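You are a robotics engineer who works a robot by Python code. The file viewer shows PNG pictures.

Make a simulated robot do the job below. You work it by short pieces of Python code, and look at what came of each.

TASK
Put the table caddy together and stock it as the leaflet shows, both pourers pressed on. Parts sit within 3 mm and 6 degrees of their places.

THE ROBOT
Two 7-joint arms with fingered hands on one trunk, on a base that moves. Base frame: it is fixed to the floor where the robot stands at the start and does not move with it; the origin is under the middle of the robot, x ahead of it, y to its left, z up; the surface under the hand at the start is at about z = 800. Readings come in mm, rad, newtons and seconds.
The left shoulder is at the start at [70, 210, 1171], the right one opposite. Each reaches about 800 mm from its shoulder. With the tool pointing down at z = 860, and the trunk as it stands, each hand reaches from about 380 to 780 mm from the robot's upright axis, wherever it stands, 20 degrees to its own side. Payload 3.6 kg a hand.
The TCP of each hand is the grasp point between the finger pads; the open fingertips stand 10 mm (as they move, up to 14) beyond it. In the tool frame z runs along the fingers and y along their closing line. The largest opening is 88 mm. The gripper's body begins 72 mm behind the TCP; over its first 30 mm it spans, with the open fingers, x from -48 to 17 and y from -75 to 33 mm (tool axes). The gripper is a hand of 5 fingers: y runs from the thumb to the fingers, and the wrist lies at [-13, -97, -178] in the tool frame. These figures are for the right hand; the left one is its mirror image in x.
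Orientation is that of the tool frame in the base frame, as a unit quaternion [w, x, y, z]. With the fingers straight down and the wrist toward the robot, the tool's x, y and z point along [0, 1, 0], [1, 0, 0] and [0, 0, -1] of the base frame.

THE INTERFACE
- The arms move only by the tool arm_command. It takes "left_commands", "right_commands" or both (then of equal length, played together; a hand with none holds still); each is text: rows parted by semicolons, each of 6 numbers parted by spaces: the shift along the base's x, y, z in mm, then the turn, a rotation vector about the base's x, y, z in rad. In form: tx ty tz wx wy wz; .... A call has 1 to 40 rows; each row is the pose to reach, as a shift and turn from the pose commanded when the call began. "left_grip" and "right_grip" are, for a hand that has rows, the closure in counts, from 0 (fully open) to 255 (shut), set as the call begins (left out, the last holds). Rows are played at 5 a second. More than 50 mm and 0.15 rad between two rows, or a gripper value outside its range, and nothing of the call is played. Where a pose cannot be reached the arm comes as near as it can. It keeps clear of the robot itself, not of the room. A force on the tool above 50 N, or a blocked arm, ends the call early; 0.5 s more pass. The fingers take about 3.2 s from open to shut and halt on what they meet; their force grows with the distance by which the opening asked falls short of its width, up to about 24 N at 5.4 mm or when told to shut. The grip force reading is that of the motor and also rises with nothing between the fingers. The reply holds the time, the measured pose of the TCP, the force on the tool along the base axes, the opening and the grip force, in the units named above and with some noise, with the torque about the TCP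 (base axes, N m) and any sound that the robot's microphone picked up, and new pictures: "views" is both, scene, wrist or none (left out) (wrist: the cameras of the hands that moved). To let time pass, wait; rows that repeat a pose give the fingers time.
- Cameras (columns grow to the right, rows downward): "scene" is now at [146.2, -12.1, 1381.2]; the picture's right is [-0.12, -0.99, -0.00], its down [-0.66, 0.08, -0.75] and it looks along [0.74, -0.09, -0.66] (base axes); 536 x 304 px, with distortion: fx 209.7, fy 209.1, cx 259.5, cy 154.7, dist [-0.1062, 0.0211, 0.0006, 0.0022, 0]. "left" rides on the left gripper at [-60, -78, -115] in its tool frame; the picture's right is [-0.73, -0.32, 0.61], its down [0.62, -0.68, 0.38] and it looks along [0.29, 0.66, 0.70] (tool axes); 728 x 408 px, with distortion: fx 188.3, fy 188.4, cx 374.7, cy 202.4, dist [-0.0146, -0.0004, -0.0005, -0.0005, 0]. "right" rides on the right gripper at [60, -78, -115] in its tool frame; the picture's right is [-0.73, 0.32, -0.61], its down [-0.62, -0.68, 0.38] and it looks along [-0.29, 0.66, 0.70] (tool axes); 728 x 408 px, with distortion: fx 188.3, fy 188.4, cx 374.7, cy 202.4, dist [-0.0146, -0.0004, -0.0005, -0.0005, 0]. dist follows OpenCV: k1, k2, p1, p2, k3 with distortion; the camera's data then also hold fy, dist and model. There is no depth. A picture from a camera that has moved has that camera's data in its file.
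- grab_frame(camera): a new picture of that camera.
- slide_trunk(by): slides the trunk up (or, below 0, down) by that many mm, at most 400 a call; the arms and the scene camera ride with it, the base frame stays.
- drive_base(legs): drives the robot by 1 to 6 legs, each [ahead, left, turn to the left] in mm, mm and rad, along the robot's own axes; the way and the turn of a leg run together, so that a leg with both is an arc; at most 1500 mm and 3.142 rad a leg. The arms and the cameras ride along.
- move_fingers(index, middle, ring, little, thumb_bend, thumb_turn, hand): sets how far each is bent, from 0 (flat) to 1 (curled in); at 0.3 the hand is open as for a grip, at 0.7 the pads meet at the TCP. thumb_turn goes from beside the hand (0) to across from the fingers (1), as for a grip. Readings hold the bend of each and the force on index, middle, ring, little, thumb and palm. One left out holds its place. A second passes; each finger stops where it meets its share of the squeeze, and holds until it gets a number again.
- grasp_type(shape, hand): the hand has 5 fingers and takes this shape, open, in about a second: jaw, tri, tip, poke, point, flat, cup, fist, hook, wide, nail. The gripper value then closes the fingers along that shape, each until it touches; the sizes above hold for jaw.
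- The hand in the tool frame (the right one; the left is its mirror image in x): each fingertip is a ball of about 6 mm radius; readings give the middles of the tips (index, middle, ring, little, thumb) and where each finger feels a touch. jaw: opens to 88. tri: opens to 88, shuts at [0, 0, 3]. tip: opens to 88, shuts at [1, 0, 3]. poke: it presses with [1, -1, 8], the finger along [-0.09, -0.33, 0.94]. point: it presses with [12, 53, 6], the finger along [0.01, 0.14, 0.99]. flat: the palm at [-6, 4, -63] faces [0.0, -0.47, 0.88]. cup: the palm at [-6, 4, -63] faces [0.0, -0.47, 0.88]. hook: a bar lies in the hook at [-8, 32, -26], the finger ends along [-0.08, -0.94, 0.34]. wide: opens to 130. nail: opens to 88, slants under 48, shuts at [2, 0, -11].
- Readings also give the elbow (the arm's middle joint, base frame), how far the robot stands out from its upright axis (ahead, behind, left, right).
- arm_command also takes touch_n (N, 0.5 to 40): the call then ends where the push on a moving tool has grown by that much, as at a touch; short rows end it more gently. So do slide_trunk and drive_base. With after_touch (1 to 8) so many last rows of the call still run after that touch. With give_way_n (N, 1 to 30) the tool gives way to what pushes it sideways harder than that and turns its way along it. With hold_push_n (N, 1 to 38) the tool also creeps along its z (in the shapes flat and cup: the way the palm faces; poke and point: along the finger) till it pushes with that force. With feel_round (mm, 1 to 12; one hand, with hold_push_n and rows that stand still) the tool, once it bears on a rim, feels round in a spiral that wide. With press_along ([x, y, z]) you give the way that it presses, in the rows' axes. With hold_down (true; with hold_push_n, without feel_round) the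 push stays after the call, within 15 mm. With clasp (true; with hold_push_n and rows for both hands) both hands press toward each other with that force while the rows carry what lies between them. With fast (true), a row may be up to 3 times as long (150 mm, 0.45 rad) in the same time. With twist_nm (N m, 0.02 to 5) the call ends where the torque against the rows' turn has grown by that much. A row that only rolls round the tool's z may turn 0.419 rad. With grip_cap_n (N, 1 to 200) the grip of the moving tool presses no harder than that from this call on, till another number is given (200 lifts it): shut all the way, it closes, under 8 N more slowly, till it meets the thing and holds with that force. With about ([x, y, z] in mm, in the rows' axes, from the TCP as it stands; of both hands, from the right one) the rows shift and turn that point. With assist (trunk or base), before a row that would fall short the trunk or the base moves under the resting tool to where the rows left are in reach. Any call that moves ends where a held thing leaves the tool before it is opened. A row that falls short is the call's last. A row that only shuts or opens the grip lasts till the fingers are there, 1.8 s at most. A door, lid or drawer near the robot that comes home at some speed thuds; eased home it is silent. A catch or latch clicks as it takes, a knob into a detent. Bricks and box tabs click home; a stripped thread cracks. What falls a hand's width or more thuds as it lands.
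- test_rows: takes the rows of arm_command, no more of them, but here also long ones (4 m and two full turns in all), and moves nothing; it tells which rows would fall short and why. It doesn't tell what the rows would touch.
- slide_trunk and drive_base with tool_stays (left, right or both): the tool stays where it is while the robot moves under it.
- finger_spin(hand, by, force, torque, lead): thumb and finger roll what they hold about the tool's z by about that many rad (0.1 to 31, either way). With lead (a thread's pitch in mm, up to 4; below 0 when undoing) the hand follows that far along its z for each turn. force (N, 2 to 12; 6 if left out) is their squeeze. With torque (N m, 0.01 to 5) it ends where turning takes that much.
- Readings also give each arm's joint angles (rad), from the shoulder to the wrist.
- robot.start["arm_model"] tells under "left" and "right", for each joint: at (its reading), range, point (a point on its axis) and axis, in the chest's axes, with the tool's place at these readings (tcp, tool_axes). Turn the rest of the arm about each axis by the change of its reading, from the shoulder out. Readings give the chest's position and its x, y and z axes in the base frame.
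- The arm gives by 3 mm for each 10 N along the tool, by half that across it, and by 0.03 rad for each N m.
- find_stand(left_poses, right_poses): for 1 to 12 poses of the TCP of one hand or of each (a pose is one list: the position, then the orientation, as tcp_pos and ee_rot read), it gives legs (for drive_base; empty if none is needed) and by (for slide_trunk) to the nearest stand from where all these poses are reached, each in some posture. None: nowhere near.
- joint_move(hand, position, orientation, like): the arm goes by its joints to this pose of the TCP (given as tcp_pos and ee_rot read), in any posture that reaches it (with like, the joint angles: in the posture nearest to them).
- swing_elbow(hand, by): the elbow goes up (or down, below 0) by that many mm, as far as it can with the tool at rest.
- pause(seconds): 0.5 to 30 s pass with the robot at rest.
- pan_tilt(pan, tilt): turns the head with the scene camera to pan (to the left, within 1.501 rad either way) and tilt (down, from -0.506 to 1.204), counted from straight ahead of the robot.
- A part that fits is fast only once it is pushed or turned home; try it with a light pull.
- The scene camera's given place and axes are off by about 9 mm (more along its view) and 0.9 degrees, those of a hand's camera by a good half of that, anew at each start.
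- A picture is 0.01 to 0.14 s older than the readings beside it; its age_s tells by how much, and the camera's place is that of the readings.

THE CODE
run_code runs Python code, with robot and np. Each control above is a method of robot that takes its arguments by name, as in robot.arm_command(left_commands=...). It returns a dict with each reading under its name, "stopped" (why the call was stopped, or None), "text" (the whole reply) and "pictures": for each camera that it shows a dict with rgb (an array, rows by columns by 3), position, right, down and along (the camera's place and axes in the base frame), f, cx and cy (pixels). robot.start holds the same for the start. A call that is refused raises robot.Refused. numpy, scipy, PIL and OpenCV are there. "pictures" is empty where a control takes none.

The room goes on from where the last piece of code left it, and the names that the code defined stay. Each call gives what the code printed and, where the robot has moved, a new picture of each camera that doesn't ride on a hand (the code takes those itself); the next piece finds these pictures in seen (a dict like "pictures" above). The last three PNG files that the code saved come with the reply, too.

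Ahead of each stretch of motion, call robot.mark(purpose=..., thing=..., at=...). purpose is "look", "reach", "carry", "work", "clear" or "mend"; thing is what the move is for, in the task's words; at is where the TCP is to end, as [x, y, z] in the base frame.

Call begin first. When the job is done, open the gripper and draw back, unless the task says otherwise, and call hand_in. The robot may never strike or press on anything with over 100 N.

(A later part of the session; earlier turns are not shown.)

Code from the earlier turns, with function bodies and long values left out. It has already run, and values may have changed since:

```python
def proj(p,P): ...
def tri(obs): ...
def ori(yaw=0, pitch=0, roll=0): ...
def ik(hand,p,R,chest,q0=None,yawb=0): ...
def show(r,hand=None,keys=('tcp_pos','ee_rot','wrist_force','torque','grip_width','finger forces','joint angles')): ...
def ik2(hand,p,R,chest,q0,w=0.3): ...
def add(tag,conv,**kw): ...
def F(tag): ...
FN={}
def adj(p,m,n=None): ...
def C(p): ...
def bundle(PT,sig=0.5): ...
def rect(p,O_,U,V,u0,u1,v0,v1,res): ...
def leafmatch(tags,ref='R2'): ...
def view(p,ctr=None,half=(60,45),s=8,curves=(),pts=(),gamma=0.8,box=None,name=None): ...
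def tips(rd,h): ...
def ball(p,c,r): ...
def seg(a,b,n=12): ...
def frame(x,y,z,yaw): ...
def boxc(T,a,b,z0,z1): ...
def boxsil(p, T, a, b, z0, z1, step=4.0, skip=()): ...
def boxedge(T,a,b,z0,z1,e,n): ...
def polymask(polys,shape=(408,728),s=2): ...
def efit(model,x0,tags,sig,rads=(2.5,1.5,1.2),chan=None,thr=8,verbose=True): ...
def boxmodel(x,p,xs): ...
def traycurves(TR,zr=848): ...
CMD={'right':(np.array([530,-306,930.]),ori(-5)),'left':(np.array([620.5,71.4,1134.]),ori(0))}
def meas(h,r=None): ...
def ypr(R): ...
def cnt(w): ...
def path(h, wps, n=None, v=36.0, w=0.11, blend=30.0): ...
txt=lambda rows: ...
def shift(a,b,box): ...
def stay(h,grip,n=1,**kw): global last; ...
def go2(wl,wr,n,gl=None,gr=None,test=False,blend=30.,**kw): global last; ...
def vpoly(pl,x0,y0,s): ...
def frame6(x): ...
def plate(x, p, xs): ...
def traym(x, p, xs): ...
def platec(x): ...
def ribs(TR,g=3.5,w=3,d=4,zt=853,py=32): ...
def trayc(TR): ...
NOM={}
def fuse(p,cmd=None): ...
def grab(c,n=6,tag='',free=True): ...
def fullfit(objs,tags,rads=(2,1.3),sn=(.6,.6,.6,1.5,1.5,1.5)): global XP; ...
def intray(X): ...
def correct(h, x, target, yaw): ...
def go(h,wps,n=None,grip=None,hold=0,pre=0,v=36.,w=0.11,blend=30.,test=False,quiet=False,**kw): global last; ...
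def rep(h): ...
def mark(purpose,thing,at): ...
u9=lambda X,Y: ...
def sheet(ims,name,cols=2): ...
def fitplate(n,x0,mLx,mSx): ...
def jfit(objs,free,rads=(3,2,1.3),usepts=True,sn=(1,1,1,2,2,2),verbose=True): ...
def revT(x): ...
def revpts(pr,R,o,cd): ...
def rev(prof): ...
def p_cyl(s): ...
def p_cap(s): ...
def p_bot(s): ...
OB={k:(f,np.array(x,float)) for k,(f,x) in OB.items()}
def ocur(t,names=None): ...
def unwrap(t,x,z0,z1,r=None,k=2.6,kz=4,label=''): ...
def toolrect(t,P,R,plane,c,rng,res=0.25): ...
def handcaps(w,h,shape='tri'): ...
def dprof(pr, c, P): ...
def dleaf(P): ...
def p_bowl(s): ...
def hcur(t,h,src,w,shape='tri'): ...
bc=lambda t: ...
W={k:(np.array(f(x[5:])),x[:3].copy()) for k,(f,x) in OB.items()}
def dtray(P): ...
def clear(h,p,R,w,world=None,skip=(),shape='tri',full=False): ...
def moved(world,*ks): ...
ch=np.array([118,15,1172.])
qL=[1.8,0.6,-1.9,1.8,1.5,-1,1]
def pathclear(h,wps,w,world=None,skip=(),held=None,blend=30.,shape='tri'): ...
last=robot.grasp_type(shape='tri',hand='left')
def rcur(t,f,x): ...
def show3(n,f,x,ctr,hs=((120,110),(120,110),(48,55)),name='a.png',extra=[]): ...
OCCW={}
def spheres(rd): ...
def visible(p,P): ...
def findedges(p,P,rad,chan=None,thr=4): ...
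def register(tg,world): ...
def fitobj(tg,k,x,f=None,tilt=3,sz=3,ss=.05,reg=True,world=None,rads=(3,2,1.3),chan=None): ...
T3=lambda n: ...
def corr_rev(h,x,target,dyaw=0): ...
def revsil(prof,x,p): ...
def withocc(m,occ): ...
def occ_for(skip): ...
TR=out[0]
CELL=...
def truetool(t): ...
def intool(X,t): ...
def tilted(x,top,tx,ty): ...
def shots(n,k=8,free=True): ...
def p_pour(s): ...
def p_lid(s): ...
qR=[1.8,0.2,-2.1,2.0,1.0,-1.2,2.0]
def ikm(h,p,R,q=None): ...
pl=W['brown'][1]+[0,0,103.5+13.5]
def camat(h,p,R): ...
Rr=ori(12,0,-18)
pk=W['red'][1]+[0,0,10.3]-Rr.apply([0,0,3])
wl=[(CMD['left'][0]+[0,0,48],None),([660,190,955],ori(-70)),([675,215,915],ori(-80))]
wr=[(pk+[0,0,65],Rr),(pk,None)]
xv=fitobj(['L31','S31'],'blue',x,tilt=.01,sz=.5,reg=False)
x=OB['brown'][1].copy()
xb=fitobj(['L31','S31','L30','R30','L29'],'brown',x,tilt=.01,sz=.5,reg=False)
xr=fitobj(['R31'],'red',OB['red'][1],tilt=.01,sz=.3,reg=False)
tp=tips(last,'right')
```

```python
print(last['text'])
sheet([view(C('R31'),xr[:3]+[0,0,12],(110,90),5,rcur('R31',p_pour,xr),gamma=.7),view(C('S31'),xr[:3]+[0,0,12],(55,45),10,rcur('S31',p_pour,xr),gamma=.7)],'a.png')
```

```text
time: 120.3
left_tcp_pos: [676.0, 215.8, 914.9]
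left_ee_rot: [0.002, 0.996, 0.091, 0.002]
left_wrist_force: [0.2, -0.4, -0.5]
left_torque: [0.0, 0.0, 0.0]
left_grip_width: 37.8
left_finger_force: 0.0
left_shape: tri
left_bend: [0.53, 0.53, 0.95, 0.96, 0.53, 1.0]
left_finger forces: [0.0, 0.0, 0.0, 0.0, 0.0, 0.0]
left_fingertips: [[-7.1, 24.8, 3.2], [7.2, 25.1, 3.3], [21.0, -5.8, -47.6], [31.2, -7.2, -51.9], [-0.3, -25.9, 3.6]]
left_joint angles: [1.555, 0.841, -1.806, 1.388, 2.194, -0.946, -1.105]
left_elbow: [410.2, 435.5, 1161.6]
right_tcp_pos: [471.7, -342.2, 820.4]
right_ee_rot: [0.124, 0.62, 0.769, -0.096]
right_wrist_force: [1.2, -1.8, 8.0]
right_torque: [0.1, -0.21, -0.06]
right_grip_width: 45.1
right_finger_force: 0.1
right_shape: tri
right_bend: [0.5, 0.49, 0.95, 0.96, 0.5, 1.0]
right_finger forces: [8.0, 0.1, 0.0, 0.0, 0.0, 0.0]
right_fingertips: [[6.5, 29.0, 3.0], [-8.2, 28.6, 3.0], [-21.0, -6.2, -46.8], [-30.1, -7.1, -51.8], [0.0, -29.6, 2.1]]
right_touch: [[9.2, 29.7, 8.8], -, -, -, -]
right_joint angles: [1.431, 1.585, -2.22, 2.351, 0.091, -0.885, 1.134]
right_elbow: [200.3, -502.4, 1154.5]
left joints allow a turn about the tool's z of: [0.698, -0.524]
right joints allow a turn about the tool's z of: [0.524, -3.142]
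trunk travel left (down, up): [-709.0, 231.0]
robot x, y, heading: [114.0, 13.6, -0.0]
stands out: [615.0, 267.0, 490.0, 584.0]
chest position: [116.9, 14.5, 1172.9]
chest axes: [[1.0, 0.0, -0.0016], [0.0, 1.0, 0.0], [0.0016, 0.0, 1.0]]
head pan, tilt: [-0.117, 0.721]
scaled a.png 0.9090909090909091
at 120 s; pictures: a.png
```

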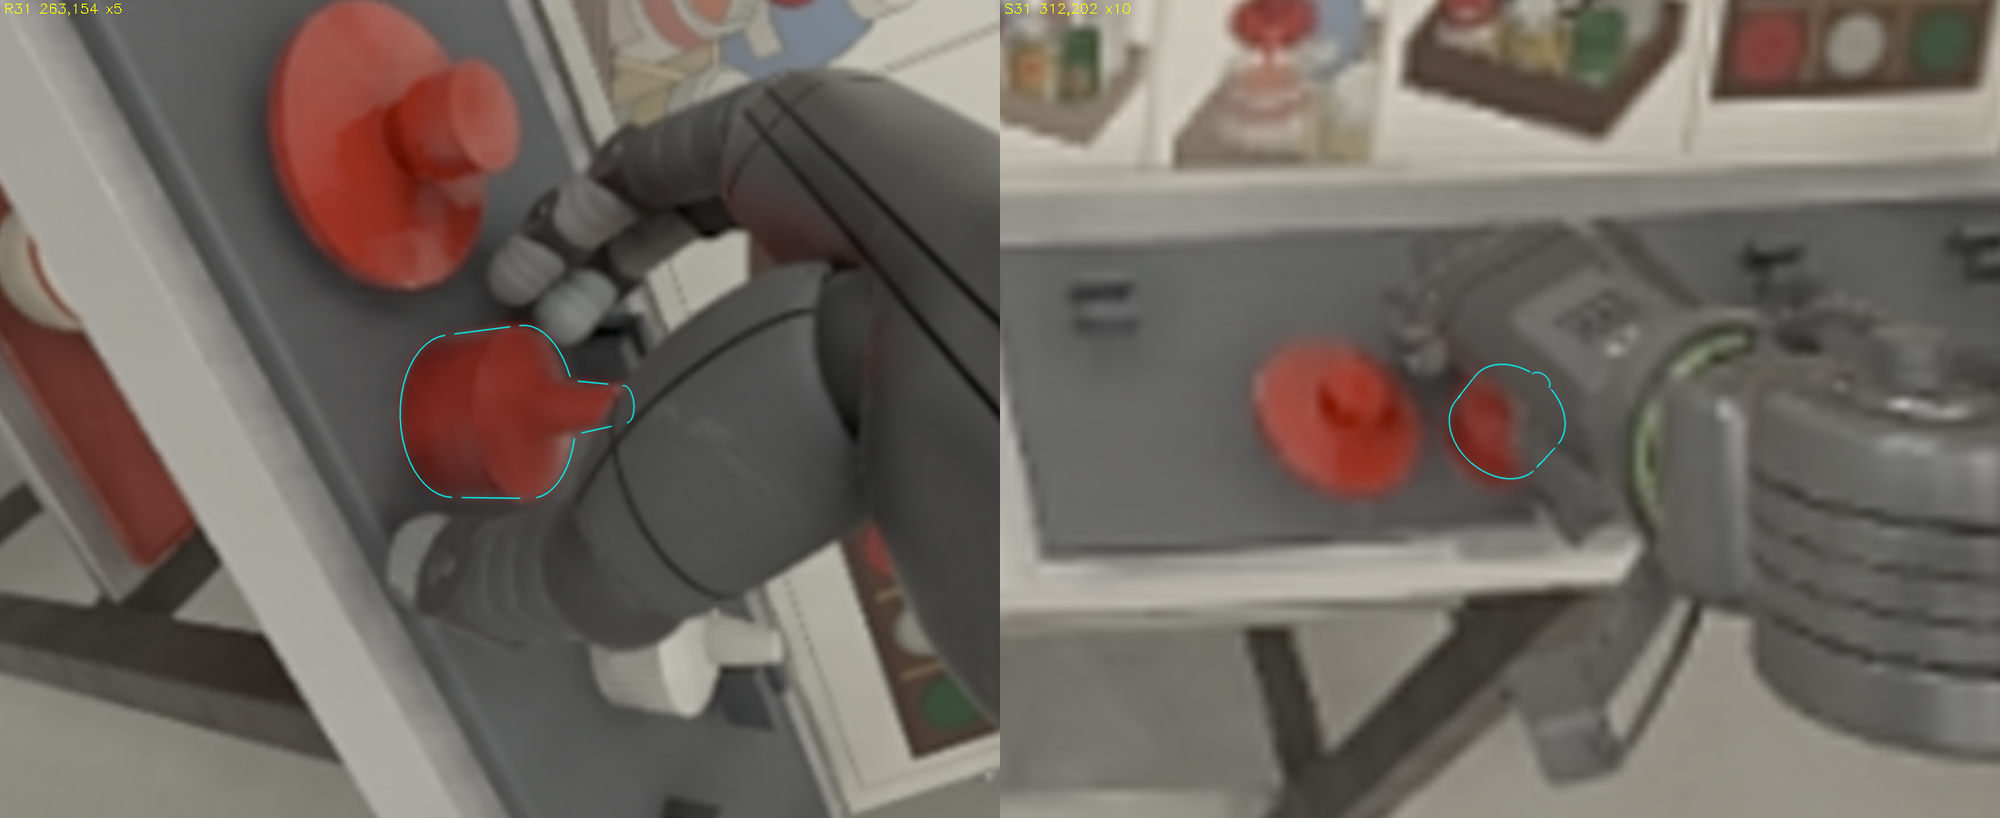

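```python
W['blue']=(W['blue'][0],xv[:3].copy());W['brown']=(W['brown'][0],xb[:3].copy())
p=CMD['right'][0]+[0.1,-1.2,3.5]
mark('reach','red pourer',p)
go('right',[(p,None)],n=1,hold=6,grip=255,grip_cap_n=24)
grab('right',8,'R32');grab('scene',8,'S32')
print(tips(last,'right'))
sheet([view(C('R32'),xr[:3]+[0,0,12],(90,80),5,rcur('R32',p_pour,xr),gamma=.7),view(C('S32'),xr[:3]+[0,0,12],(45,40),10,rcur('S32',p_pour,xr),gamma=.7)],'a.png')
```

```text
right stopped: None t 122.3 pos [ 470.5 -343.9  821.8] ypr [ 12.25   0.01 -18.16] | cmd [ 471.59 -344.3   821.25] [ 12.  -0. -18.]
    {'wrist_force': [0.4, -0.4, 0.9], 'mean force': [-0.02, -0.01, 0.76], 'torque': [0.0, -0.04, 0.03], 'grip_width': 19.9, 'finger_force': 24.0, 'finger forces': [11.5, 12.6, 0.1, 0.1, 22.4, 0.0], 'fingertips': [[6.4, 17.9, 3.0], [-8.0, 15.8, 3.5], [-21.1, -6.2, -51.3], [-29.9, -8.1, -56.2], [1.0, -17.1, 1.7]], 'touch': [[5.8, 15.5, 2.9], [-6.3, 12.7, 3.4], None, None, [-0.3, -13.8, 1.8]], 'joint angles': [1.435, 1.595, -2.211, 2.354, 0.115, -0.883, 1.11], 'elbow': [197.5, -504.1, 1152.3]}
    {'chest position': [117.0, 13.8, 1174.7]}
[[ 486.9  -335.07  816.96]
 [ 487.78 -349.04  820.97]
 [ 465.29 -349.18  877.12]
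 [ 464.88 -356.27  884.52]
 [ 453.7  -347.12  819.87]]
at 122 s; pictures: scene, a.png
```

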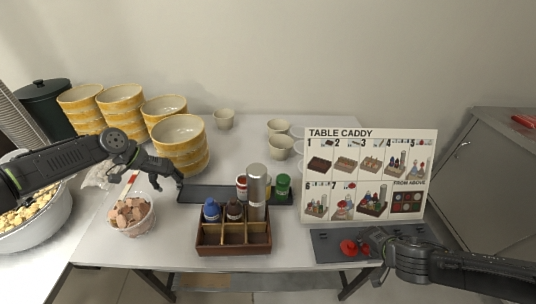

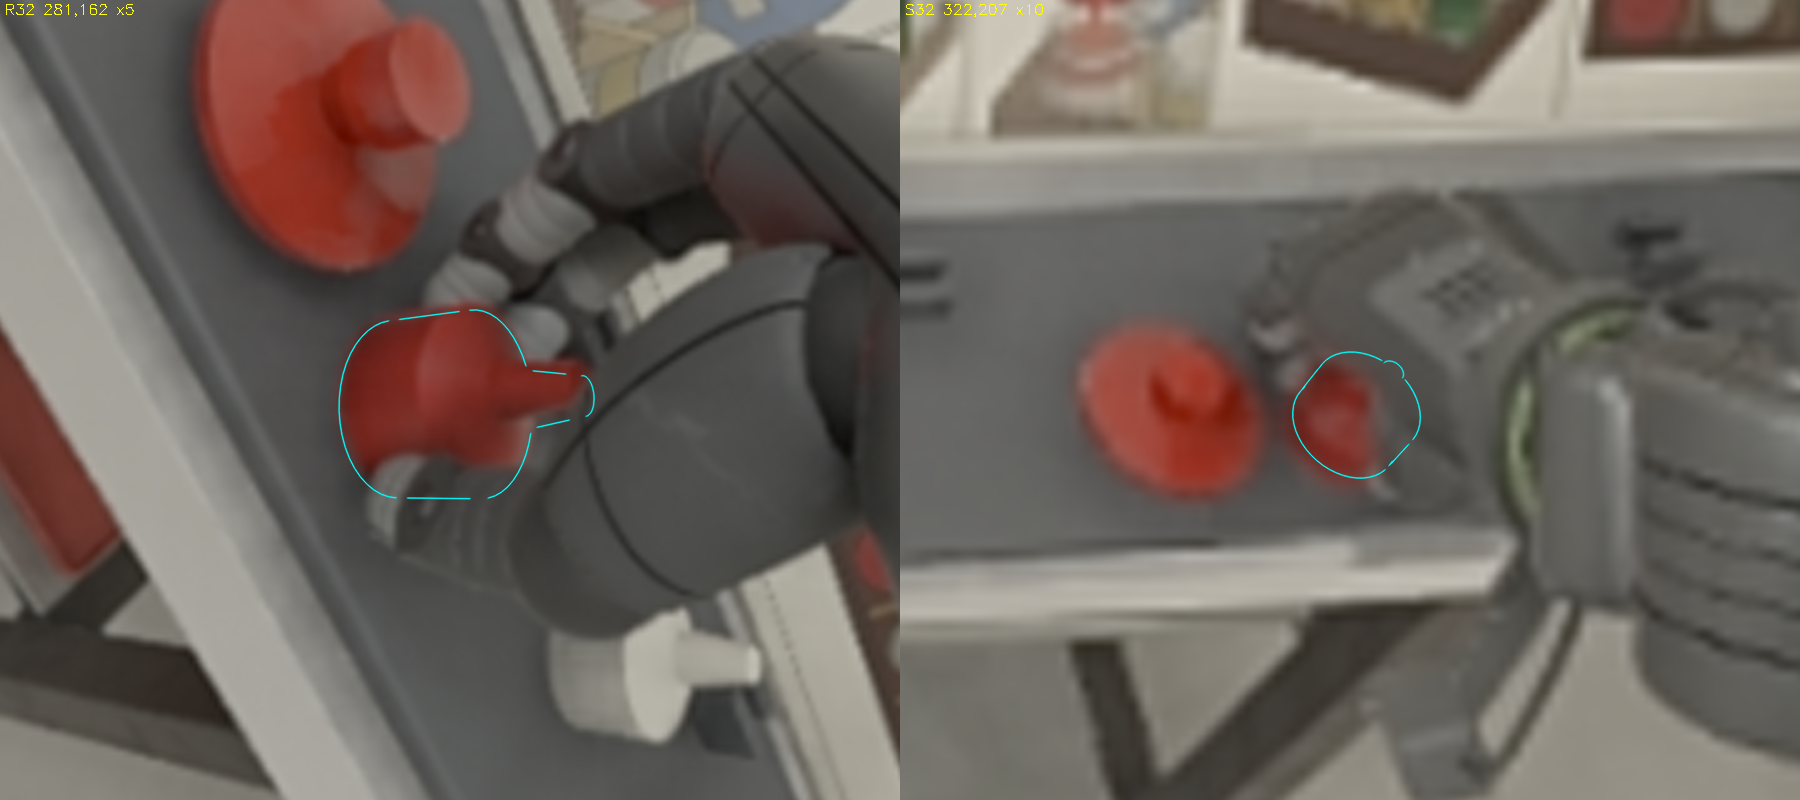

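```python
xr2=fitobj(['R32'],'red',xr,f=p_pour,tilt=6,sz=1,reg=False,rads=(4,3,2,1.3))
print(intool(xr2[:3],'R32'),intool(xr2[:3]+revT(xr2)[0][:,2]*12,'R32'))
sheet([view(C('R31'),xr[:3]+[0,0,12],(45,40),10,rcur('R31',p_pour,xr),gamma=.7),view(C('R32'),xr[:3]+[0,0,12],(45,40),10,rcur('R32',p_pour,xr2),gamma=.7)],'a.png')
W['red']=(W['red'][0],xr2[:3].copy())
neckb=xb[:3]+revT(xb)[0][:,2]*xb[6];neckv=xv[:3]+revT(xv)[0][:,2]*xv[6];print(xb,xv,neckb,neckv)
pt,Rt=corr_rev('right',xr2,neckb+[0,0,14]);print(pt,ypr(Rt),ikm('right',pt,Rt))
p0=CMD['right'][0]
wps=[(p0+[0,0,70],None),([505,-120,965],None),([535,25,975],Rt),(pt+[-5,4,14],Rt),(pt,Rt)]
print(pathclear('right',wps,22,held='red'))
```

```text
[ 473.64 -346.61  804.51   -3.99   -1.06   14.99   36.5    17.49    4.8
   24.5     3.01]
{} {(0, 'R32'): (28, 0.1)}
[ 2.32  2.32 16.74] [-0.57  2.28  5.09]
[606.01  24.72 806.03  -0.    -0.    25.01 117.6   10.32  73.78  20.41
  91.69 102.98] [610.52  89.51 806.12  -0.     0.    24.98 117.84  10.47  75.42  20.34
  92.26 103.84] [606.01  24.72 923.62] [610.53  89.52 923.97]
[604.27  25.86 954.52] [ 12.01  -0.2  -13.88] (0.0, 0.3)
{'lid': 11.2, 'table': 10.8, 'held-lid': 13.8, 'tube': 10.4, 'held-tube': 22.7, 'held-brown': 13.7, 'brown': 21.1}
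at 122 s; pictures: a.png
```

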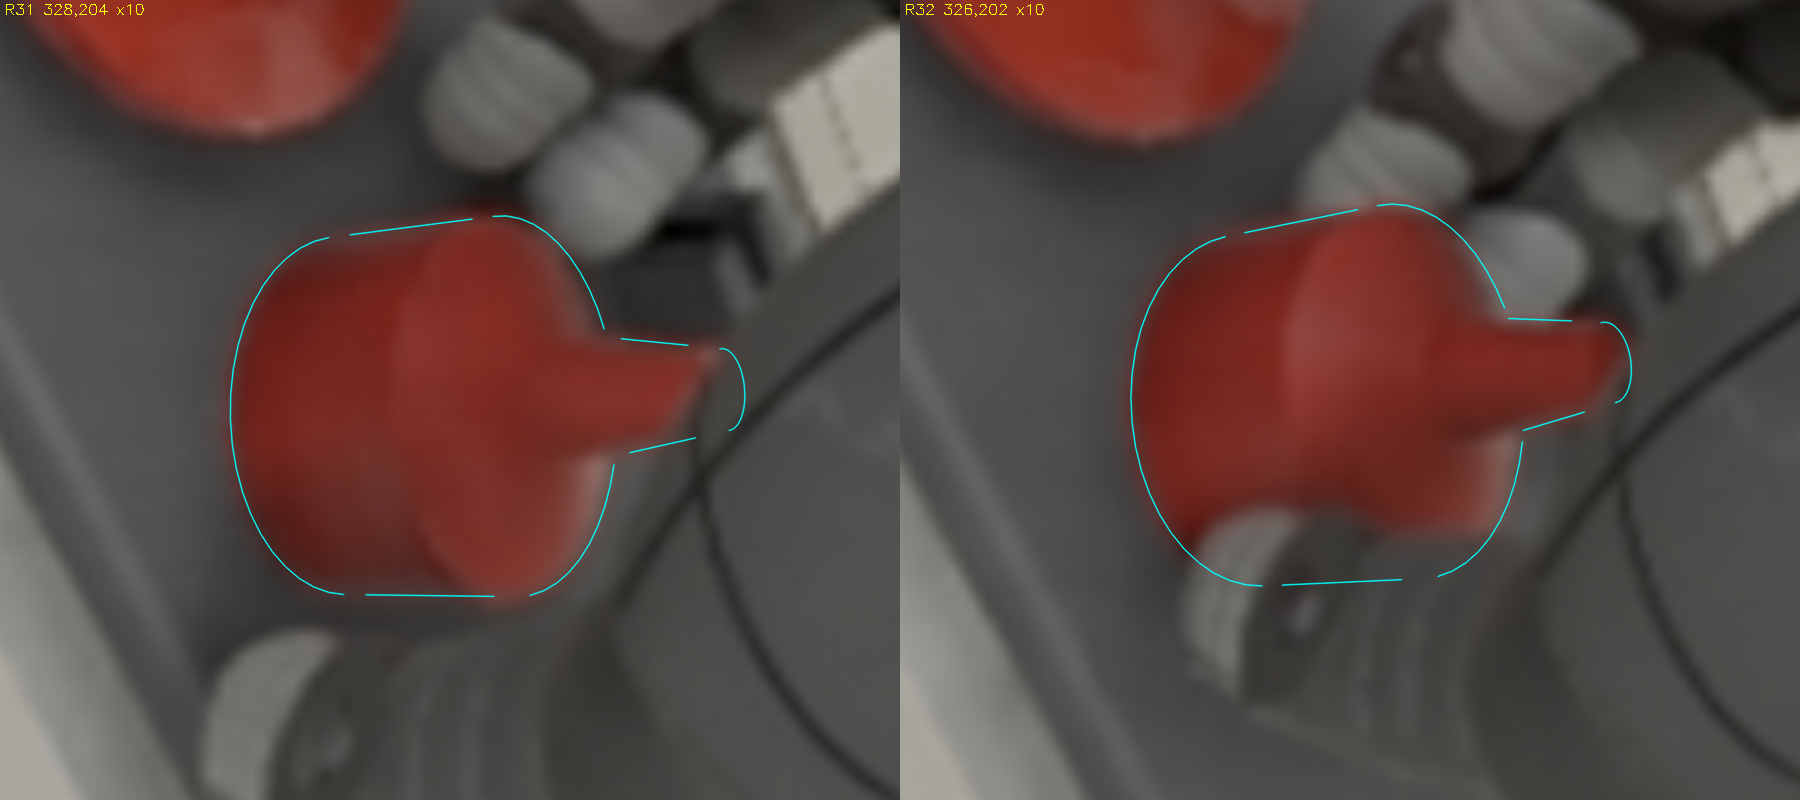

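```python
mark('carry','red pourer',pt-[0,0,28])
go('right',wps,test=True)
go('right',wps)
shots(33)
x=xr2.copy();x[:3]=neckb+[0,0,14];x[3:5]=0
xr3=fitobj(['L33','R33','S33'],'red',x,f=p_pour,tilt=5,sz=4,ss=.5,rads=(4,3,2,1.3))
W['red']=(W['red'][0],xr3[:3].copy())
xb3=fitobj(['L33','R33','S33'],'brown',xb,tilt=.01,sz=1,reg=False)
sheet([view(C(t),neckb+[0,0,15],hf,900/(2*hf[1]),rcur(t,p_pour,xr3)+rcur(t,p_bot,xb3),gamma=.7) for t,hf in(('L33',(45,45)),('R33',(60,60)),('S33',(25,25)))],'a.png')
```

```text
18 right hand would fall short: row 4, 5, 6, 7, 8, 9, 10, 11, 12, 13, 14, 15 (row 4: joint 4 at its end (1 is at the shoulder); short by 6.0 mm and 0.0 rad; another posture of the arm reaches the last pose; with assist the robot looks for a place from which the rows are in reach)
right fingertips at the last pose, as now bent (base frame): [[621.0, 35.0, 949.0], [622.0, 21.0, 953.0], [600.0, 16.0, 1009.0], [601.0, 9.0, 1016.0], [588.0, 22.0, 952.0]]
right stopped: None t 123.7 pos [ 474.1 -328.5  891.9] ypr [ 12.25   0.01 -18.16] | cmd [604.27  25.86 954.52] [ 12.01  -0.2  -13.88]
    {'wrist_force': [-0.6, 0.6, -0.6], 'torque': [0.0, 0.0, -0.01], 'grip_width': 19.9, 'finger_force': 23.9, 'finger forces': [11.5, 12.5, 0.1, 0.0, 22.4, 0.0], 'fingertips': [[6.4, 17.9, 3.0], [-8.0, 15.8, 3.5], [-20.8, -4.5, -54.0], [-31.2, -5.2, -57.6], [1.0, -17.1, 1.7]], 'touch': [[5.7, 14.9, 3.3], [-6.3, 12.5, 2.7], None, None, [-0.1, -13.6, 1.9]], 'joint angles': [1.511, 1.691, -2.019, 2.513, 0.419, -1.016, 0.88], 'elbow': [173.4, -500.3, 1164.3]}
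    {'chest position': [117.2, 13.8, 1174.7]}
{'L33': [-1.5, -0.0, -1.2, -2.0, 0.2, 1.7], 'R33': [0.6, -1.3, 0.4, 1.2, 0.9, 1.7], 'S33': [-0.3, -0.1, 0.1, -0.0, -0.3, 0.6]}
[603.83  27.66 941.92   1.14   7.21  15.59  36.94  17.84   4.71  24.53
   3.91]
{} {(0, 'L33'): (25, 0.25), (0, 'S33'): (43, 0.33)}
[605.84  25.57 806.45  -0.    -0.    25.01 117.6   10.32  73.78  20.41
  91.69 102.98]
{} {(0, 'L33'): (50, 0.19), (0, 'S33'): (30, 0.54)}
off cell [ 0.49 -0.12  1.65]
at 124 s; pictures: scene, a.png
```

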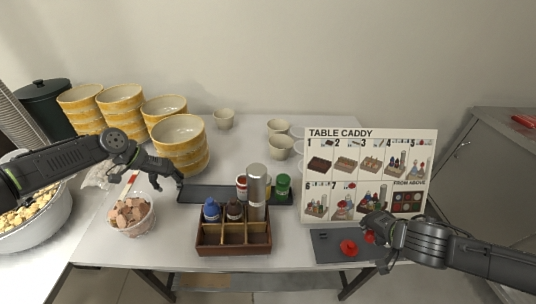

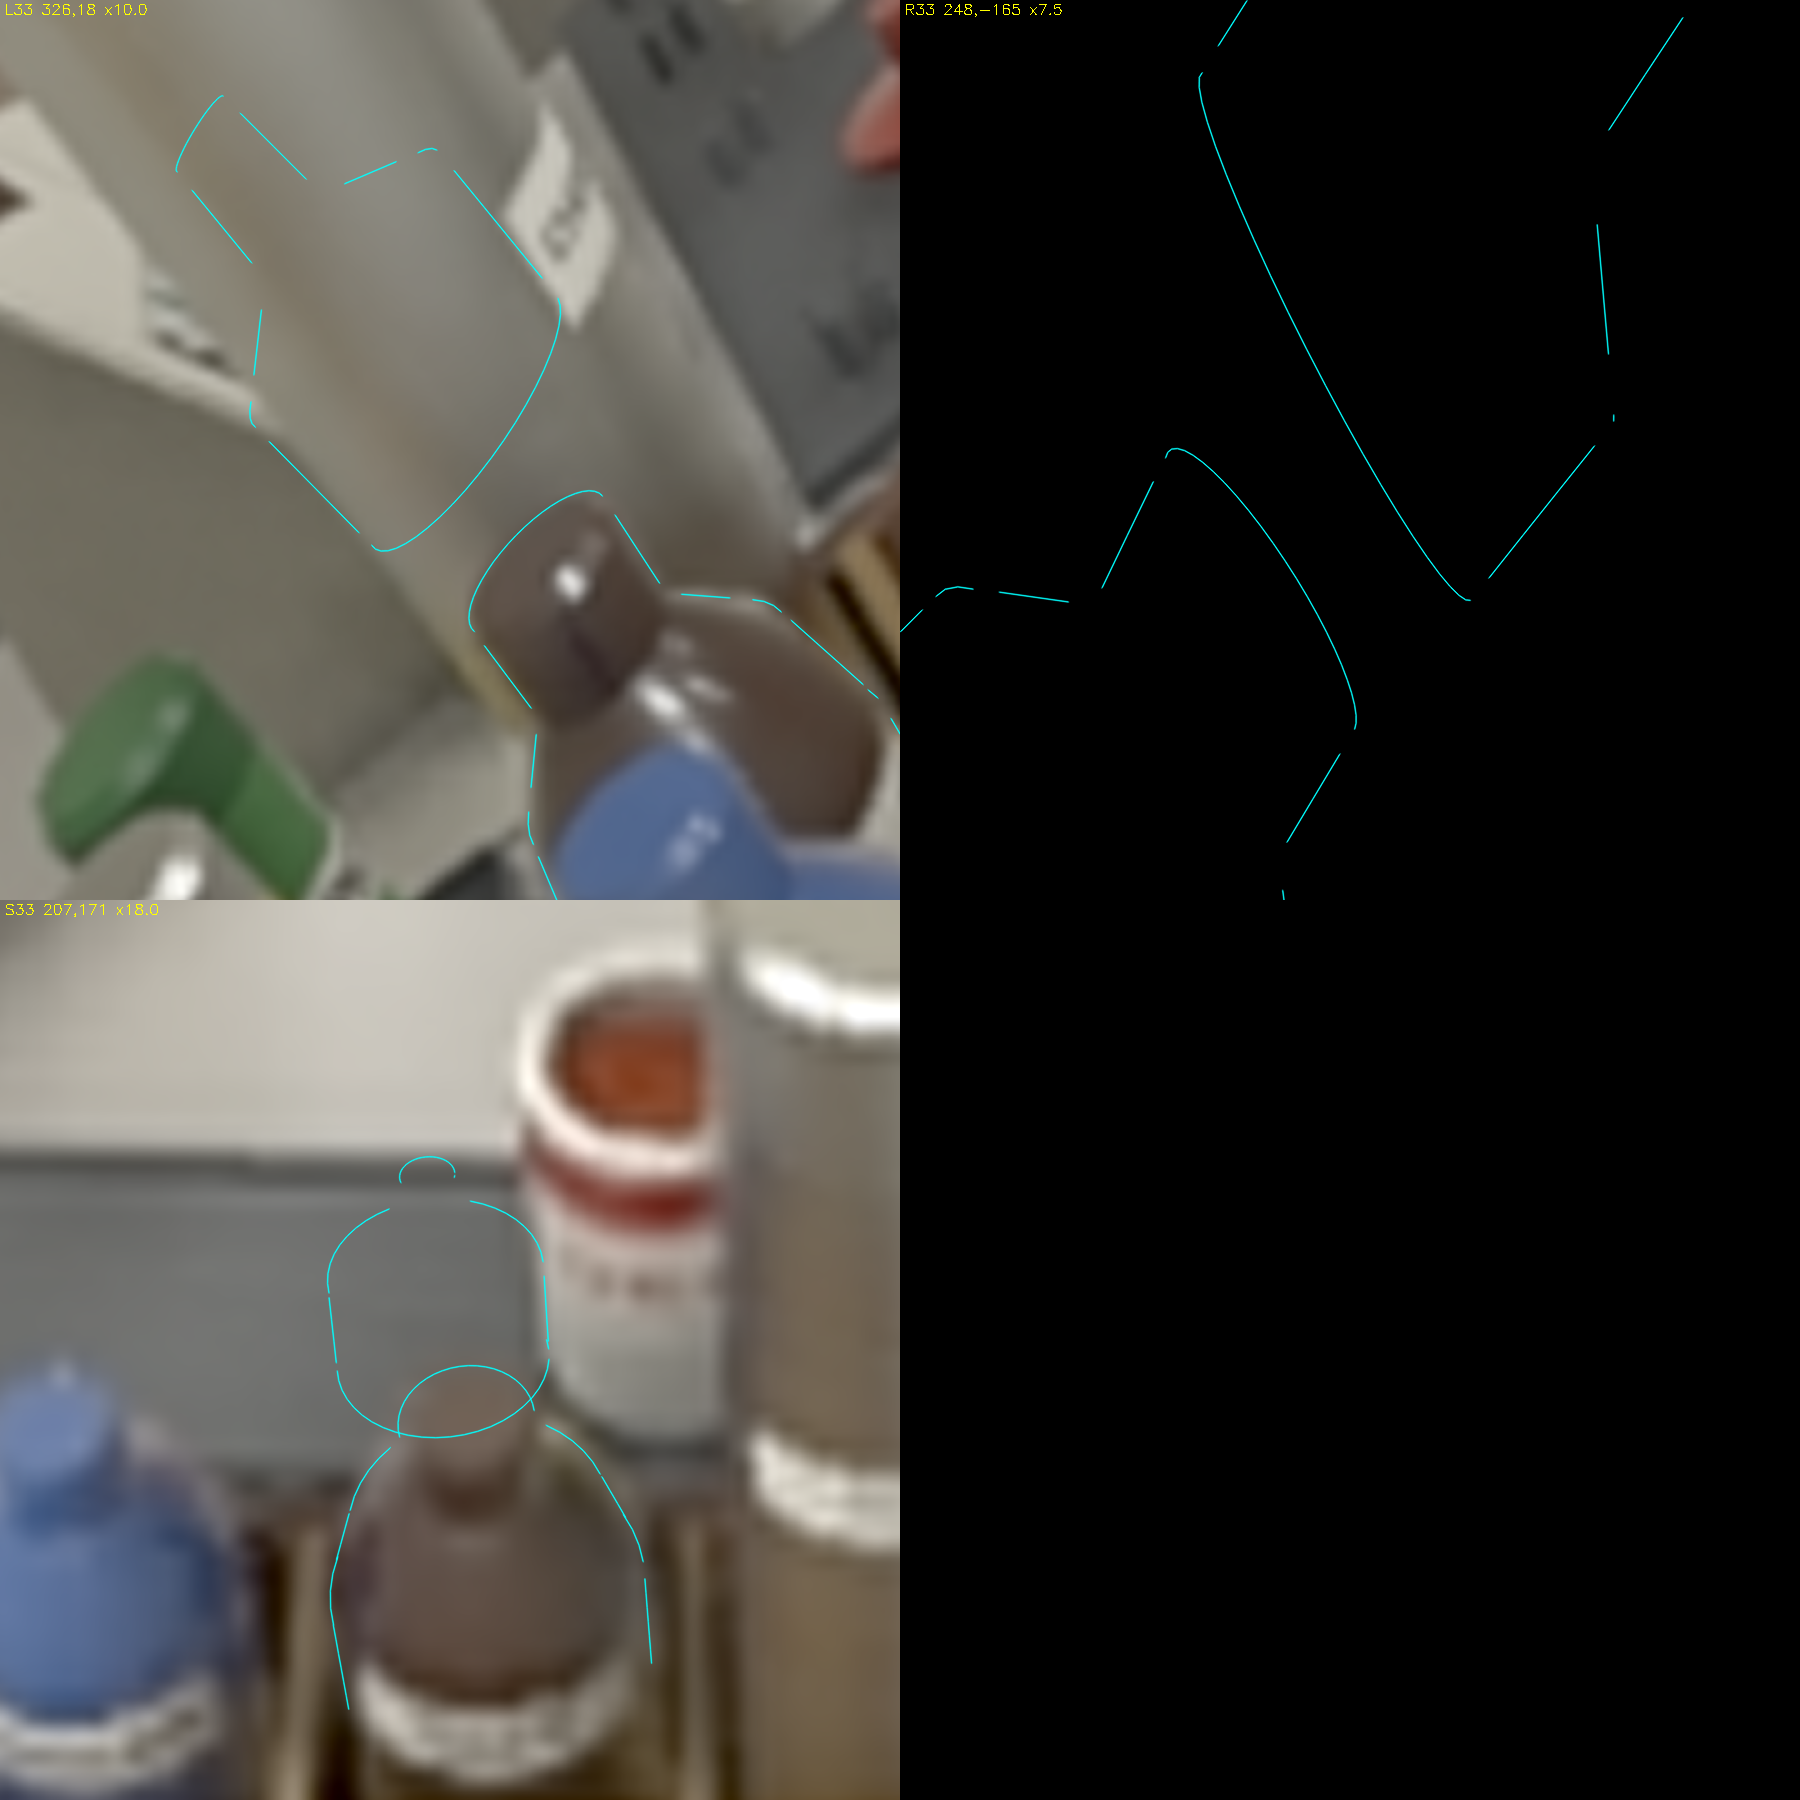

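```python
print(last['text'][:600])
r=robot.test_rows(right_commands='0 0 0 0 0 0');print(r['text']);print(r.keys())
print(tips(last,'right'))
FN.pop('R33',None)
```

```text
time: 123.7
left_tcp_pos: [674.9, 215.5, 915.5]
left_ee_rot: [0.002, 0.996, 0.092, 0.001]
left_wrist_force: [-0.2, 0.8, -0.5]
left_torque: [-0.03, -0.02, 0.01]
left_grip_width: 37.8
left_finger_force: 0.1
left_shape: tri
left_bend: [0.53, 0.53, 0.95, 0.96, 0.53, 1.0]
left_finger forces: [0.0, 0.0, 0.1, 0.0, 0.0, 0.0]
left_fingertips: [[-7.1, 24.8, 3.2], [7.2, 25.1, 3.3], [21.0, -5.8, -47.6], [31.2, -7.2, -51.9], [-0.3, -25.9, 3.6]]
left_joint angles: [1.555, 0.841, -1.805, 1.388, 2.196, -0.948, -1.105]
left_elbow: [410.2, 435.5, 1161.6]
right_tcp_pos: [474.1, -328.5, 891.9]
right_ee_rot: [0.12
every row is in reach
right fingertips at the last pose, as now bent (base frame): [[491.0, -319.0, 887.0], [492.0, -334.0, 891.0], [471.0, -333.0, 950.0], [471.0, -341.0, 957.0], [458.0, -332.0, 890.0]]
dict_keys(['stopped', 'text', 'every row is in reach', 'right fingertips at the last pose, as now bent (base frame)', 'pictures'])
[[ 490.5  -319.67  887.06]
 [ 491.38 -333.64  891.07]
 [ 470.31 -332.32  949.69]
 [ 471.48 -341.03  956.35]
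 [ 457.3  -331.72  889.97]]
at 124 s; pictures: scene
```

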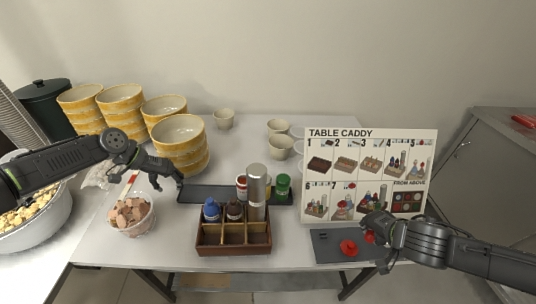

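```python
CMD['right']=(np.array([474.6,-328.5,892.0]),Rr)
def okrows(h,wps,n=None,v=36.,blend=30.):
    rows,_=path(h,wps,n,v,0.11,blend);t=robot.test_rows(**{h+'_commands':txt(rows)})['text'];return t.startswith('every row'),t.split('\n')[0][:170]
hold_red=Rr.inv().apply(xr2[:3]-p0)
W['red']=(W['red'][0],CMD['right'][0]+Rr.apply(hold_red))
for wps in ([([520,-260,886],None),([522,-110,890],None),([528,10,925],Rt),([560,32,966],Rt),(pt+[-4,3,12],Rt),(pt,Rt)],
            [([525,-260,884],None),([520,-110,886],None),([525,20,915],Rt),([570,35,968],Rt),(pt+[-4,3,12],Rt),(pt,Rt)],
            [([515,-260,884],None),([512,-110,886],None),([520,20,915],Rt),([570,35,968],Rt),(pt+[-4,3,12],Rt),(pt,Rt)]):
    print(okrows('right',wps),pathclear('right',wps,22,held='red'))
```

```text
(True, 'every row is in reach') {'held-tray': 25.9, 'tube': 11.5, 'held-brown': 13.7, 'held-tube': 22.7, 'brown': 21.1}
(True, 'every row is in reach') {'held-tray': 20.4, 'tray': 26.3, 'tube': 11.5, 'brown': 21.1, 'held-brown': 13.7, 'held-tube': 22.7}
(True, 'every row is in reach') {'held-tray': 20.9, 'tray': 26.7, 'tube': 11.5, 'brown': 21.1, 'held-brown': 13.7, 'held-tube': 22.7}
at 124 s; pictures: scene
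```

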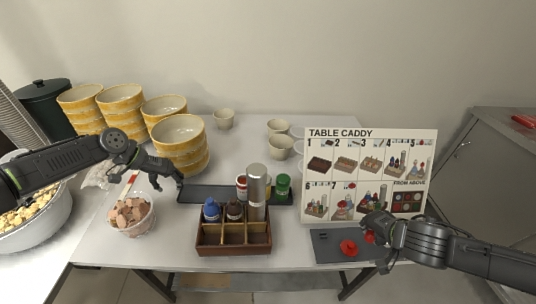

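```python
_go=go
def go(h,wps,**kw):
    if not kw.get('test'):
        ok,t=okrows(h,wps,kw.get('n'),kw.get('v',36.),kw.get('blend',30.))
        assert ok,t
    return _go(h,wps,**kw)
wps=[([520,-260,890],None),([522,-110,892],None),([528,10,925],Rt),([560,32,964],Rt),(pt+[-8,3,9],Rt),(pt,Rt)]
print(pathclear('right',wps,22,held='red'))
mark('carry','red pourer',pt-[0,0,28])
go('right',wps)
shots(34)
x=xr2.copy();x[:3]=neckb+[0,0,14];x[3:5]=0
xr3=fitobj(['L34','R34','S34'],'red',x,f=p_pour,tilt=5,sz=4,ss=.5,rads=(4,3,2,1.3))
W['red']=(W['red'][0],xr3[:3].copy())
xb3=fitobj(['L34','R34','S34'],'brown',xb,tilt=.01,sz=1,reg=False)
sheet([view(C(t),neckb+[0,0,15],hf,900/(2*hf[1]),rcur(t,p_pour,xr3)+rcur(t,p_bot,xb3),gamma=.7) for t,hf in(('L34',(45,45)),('R34',(60,60)),('S34',(25,25)))],'a.png')
```

```text
{'held-tray': 27.4, 'tube': 11.5, 'held-brown': 13.7, 'held-tube': 22.7, 'brown': 21.1}
right stopped: None t 128.1 pos [604.7  27.  954.1] ypr [ 12.57  -0.2  -13.7 ] | cmd [604.27  25.86 954.52] [ 12.01  -0.2  -13.88]
    {'wrist_force': [-0.6, -0.2, 0.1], 'torque': [0.0, -0.01, 0.01], 'grip_width': 19.9, 'finger_force': 23.6, 'finger forces': [10.9, 13.2, 0.1, 0.0, 22.8, 0.0], 'fingertips': [[6.4, 17.9, 3.0], [-8.0, 15.8, 3.5], [-21.3, -3.8, -55.2], [-31.6, -4.8, -58.9], [-0.3, -17.2, 1.4]], 'touch': [[6.0, 14.9, 3.6], [-5.5, 13.1, 3.7], None, None, [-0.4, -14.0, 2.2]], 'joint angles': [1.962, 0.162, -2.101, 1.916, 1.087, -1.211, 1.613], 'elbow': [475.2, -220.5, 1275.7]}
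    {'chest position': [118.4, 16.6, 1173.2]}
{'L34': [-1.2, 0.4, -1.2, -1.1, 0.8, 1.9], 'R34': [-0.6, -1.0, 0.2, 2.7, -0.8, -0.8], 'S34': [-0.2, -0.1, 0.1, 0.1, -0.5, 0.3]}
[605.18  27.31 939.42   0.38   0.8   14.39  35.31  17.12   4.59  24.43
   2.84]
{} {(0, 'L34'): (55, 0.22), (0, 'R34'): (40, 0.17)}
[605.89  24.49 806.04  -0.    -0.    25.03 117.59  10.32  73.79  20.41
  91.69 102.98]
{} {(0, 'L34'): (49, 0.21), (0, 'R34'): (43, 0.48), (0, 'S34'): (25, 0.4)}
off cell [ 0.6  -1.2   1.24]
at 128 s; pictures: scene, a.png
```

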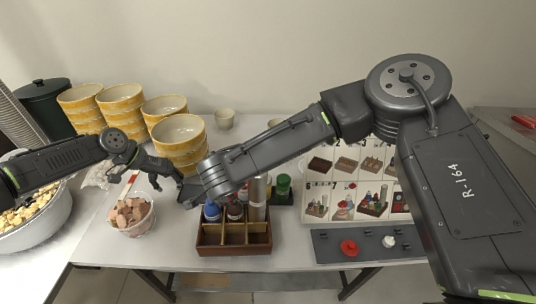

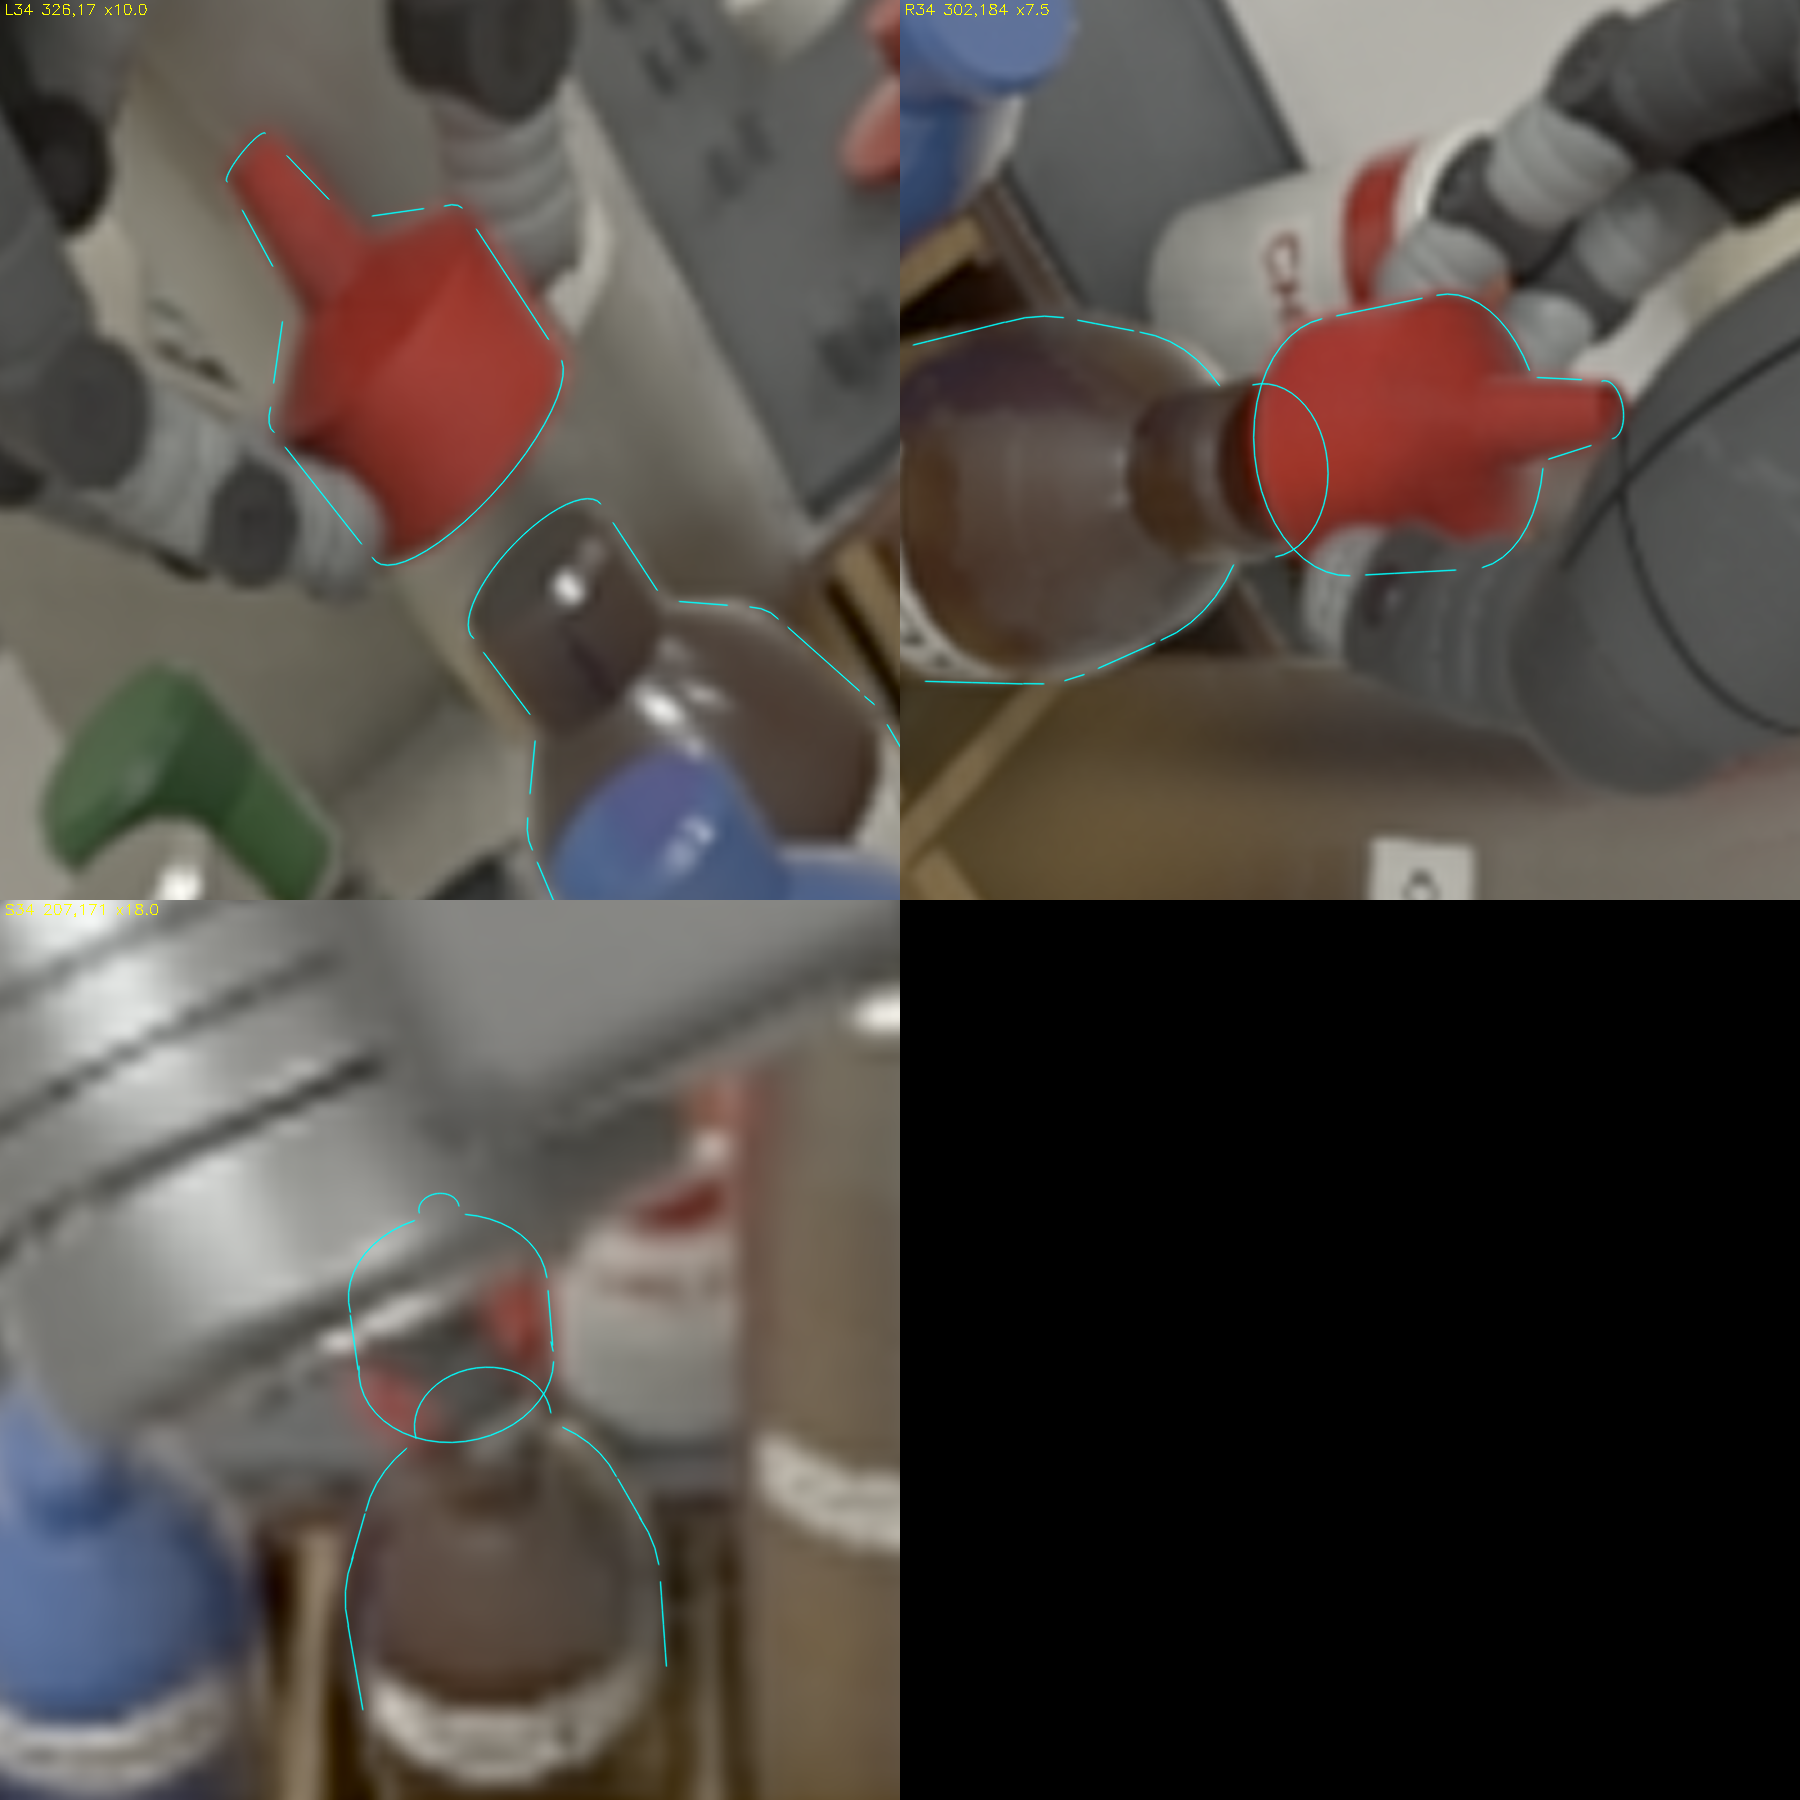

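```python
xn=np.array([605.9,24.5,910.5,0,0,10.4,13.0])
OCCW.clear();OCCW.update({k:v for k,v in W.items() if k not in('bowls','brown')})
xn,=jfit([dict(model=rev(p_cyl),x=xn,sig=[3,3,.01,.01,.01,1,1.5],tags=['L34','R34'])],[],rads=(2,1.3))
def circ(c,r): a=np.linspace(0,2*np.pi,60);return np.array(c)+np.c_[r*np.cos(a),r*np.sin(a),0*a]
top=xn[:3]+[0,0,xn[6]]
sheet([view(C(t),top,hf,900/(2*hf[1]),cv,gamma=.5) for cv in([],[circ(top,xn[5])]) for t,hf in(('L34',(22,22)),('R34',(25,25)))],'a.png')
print(C('L34')['position'],C('R34')['position'])
```

```text
[605.93  25.71 910.5   -0.    -0.    10.31  13.5 ]
{} {(0, 'L34'): (53, 0.29), (0, 'R34'): (30, 0.2)}
[ 596.06  282.16 1025.99] [ 509.25   97.   1053.2 ]
at 128 s; pictures: a.png
```

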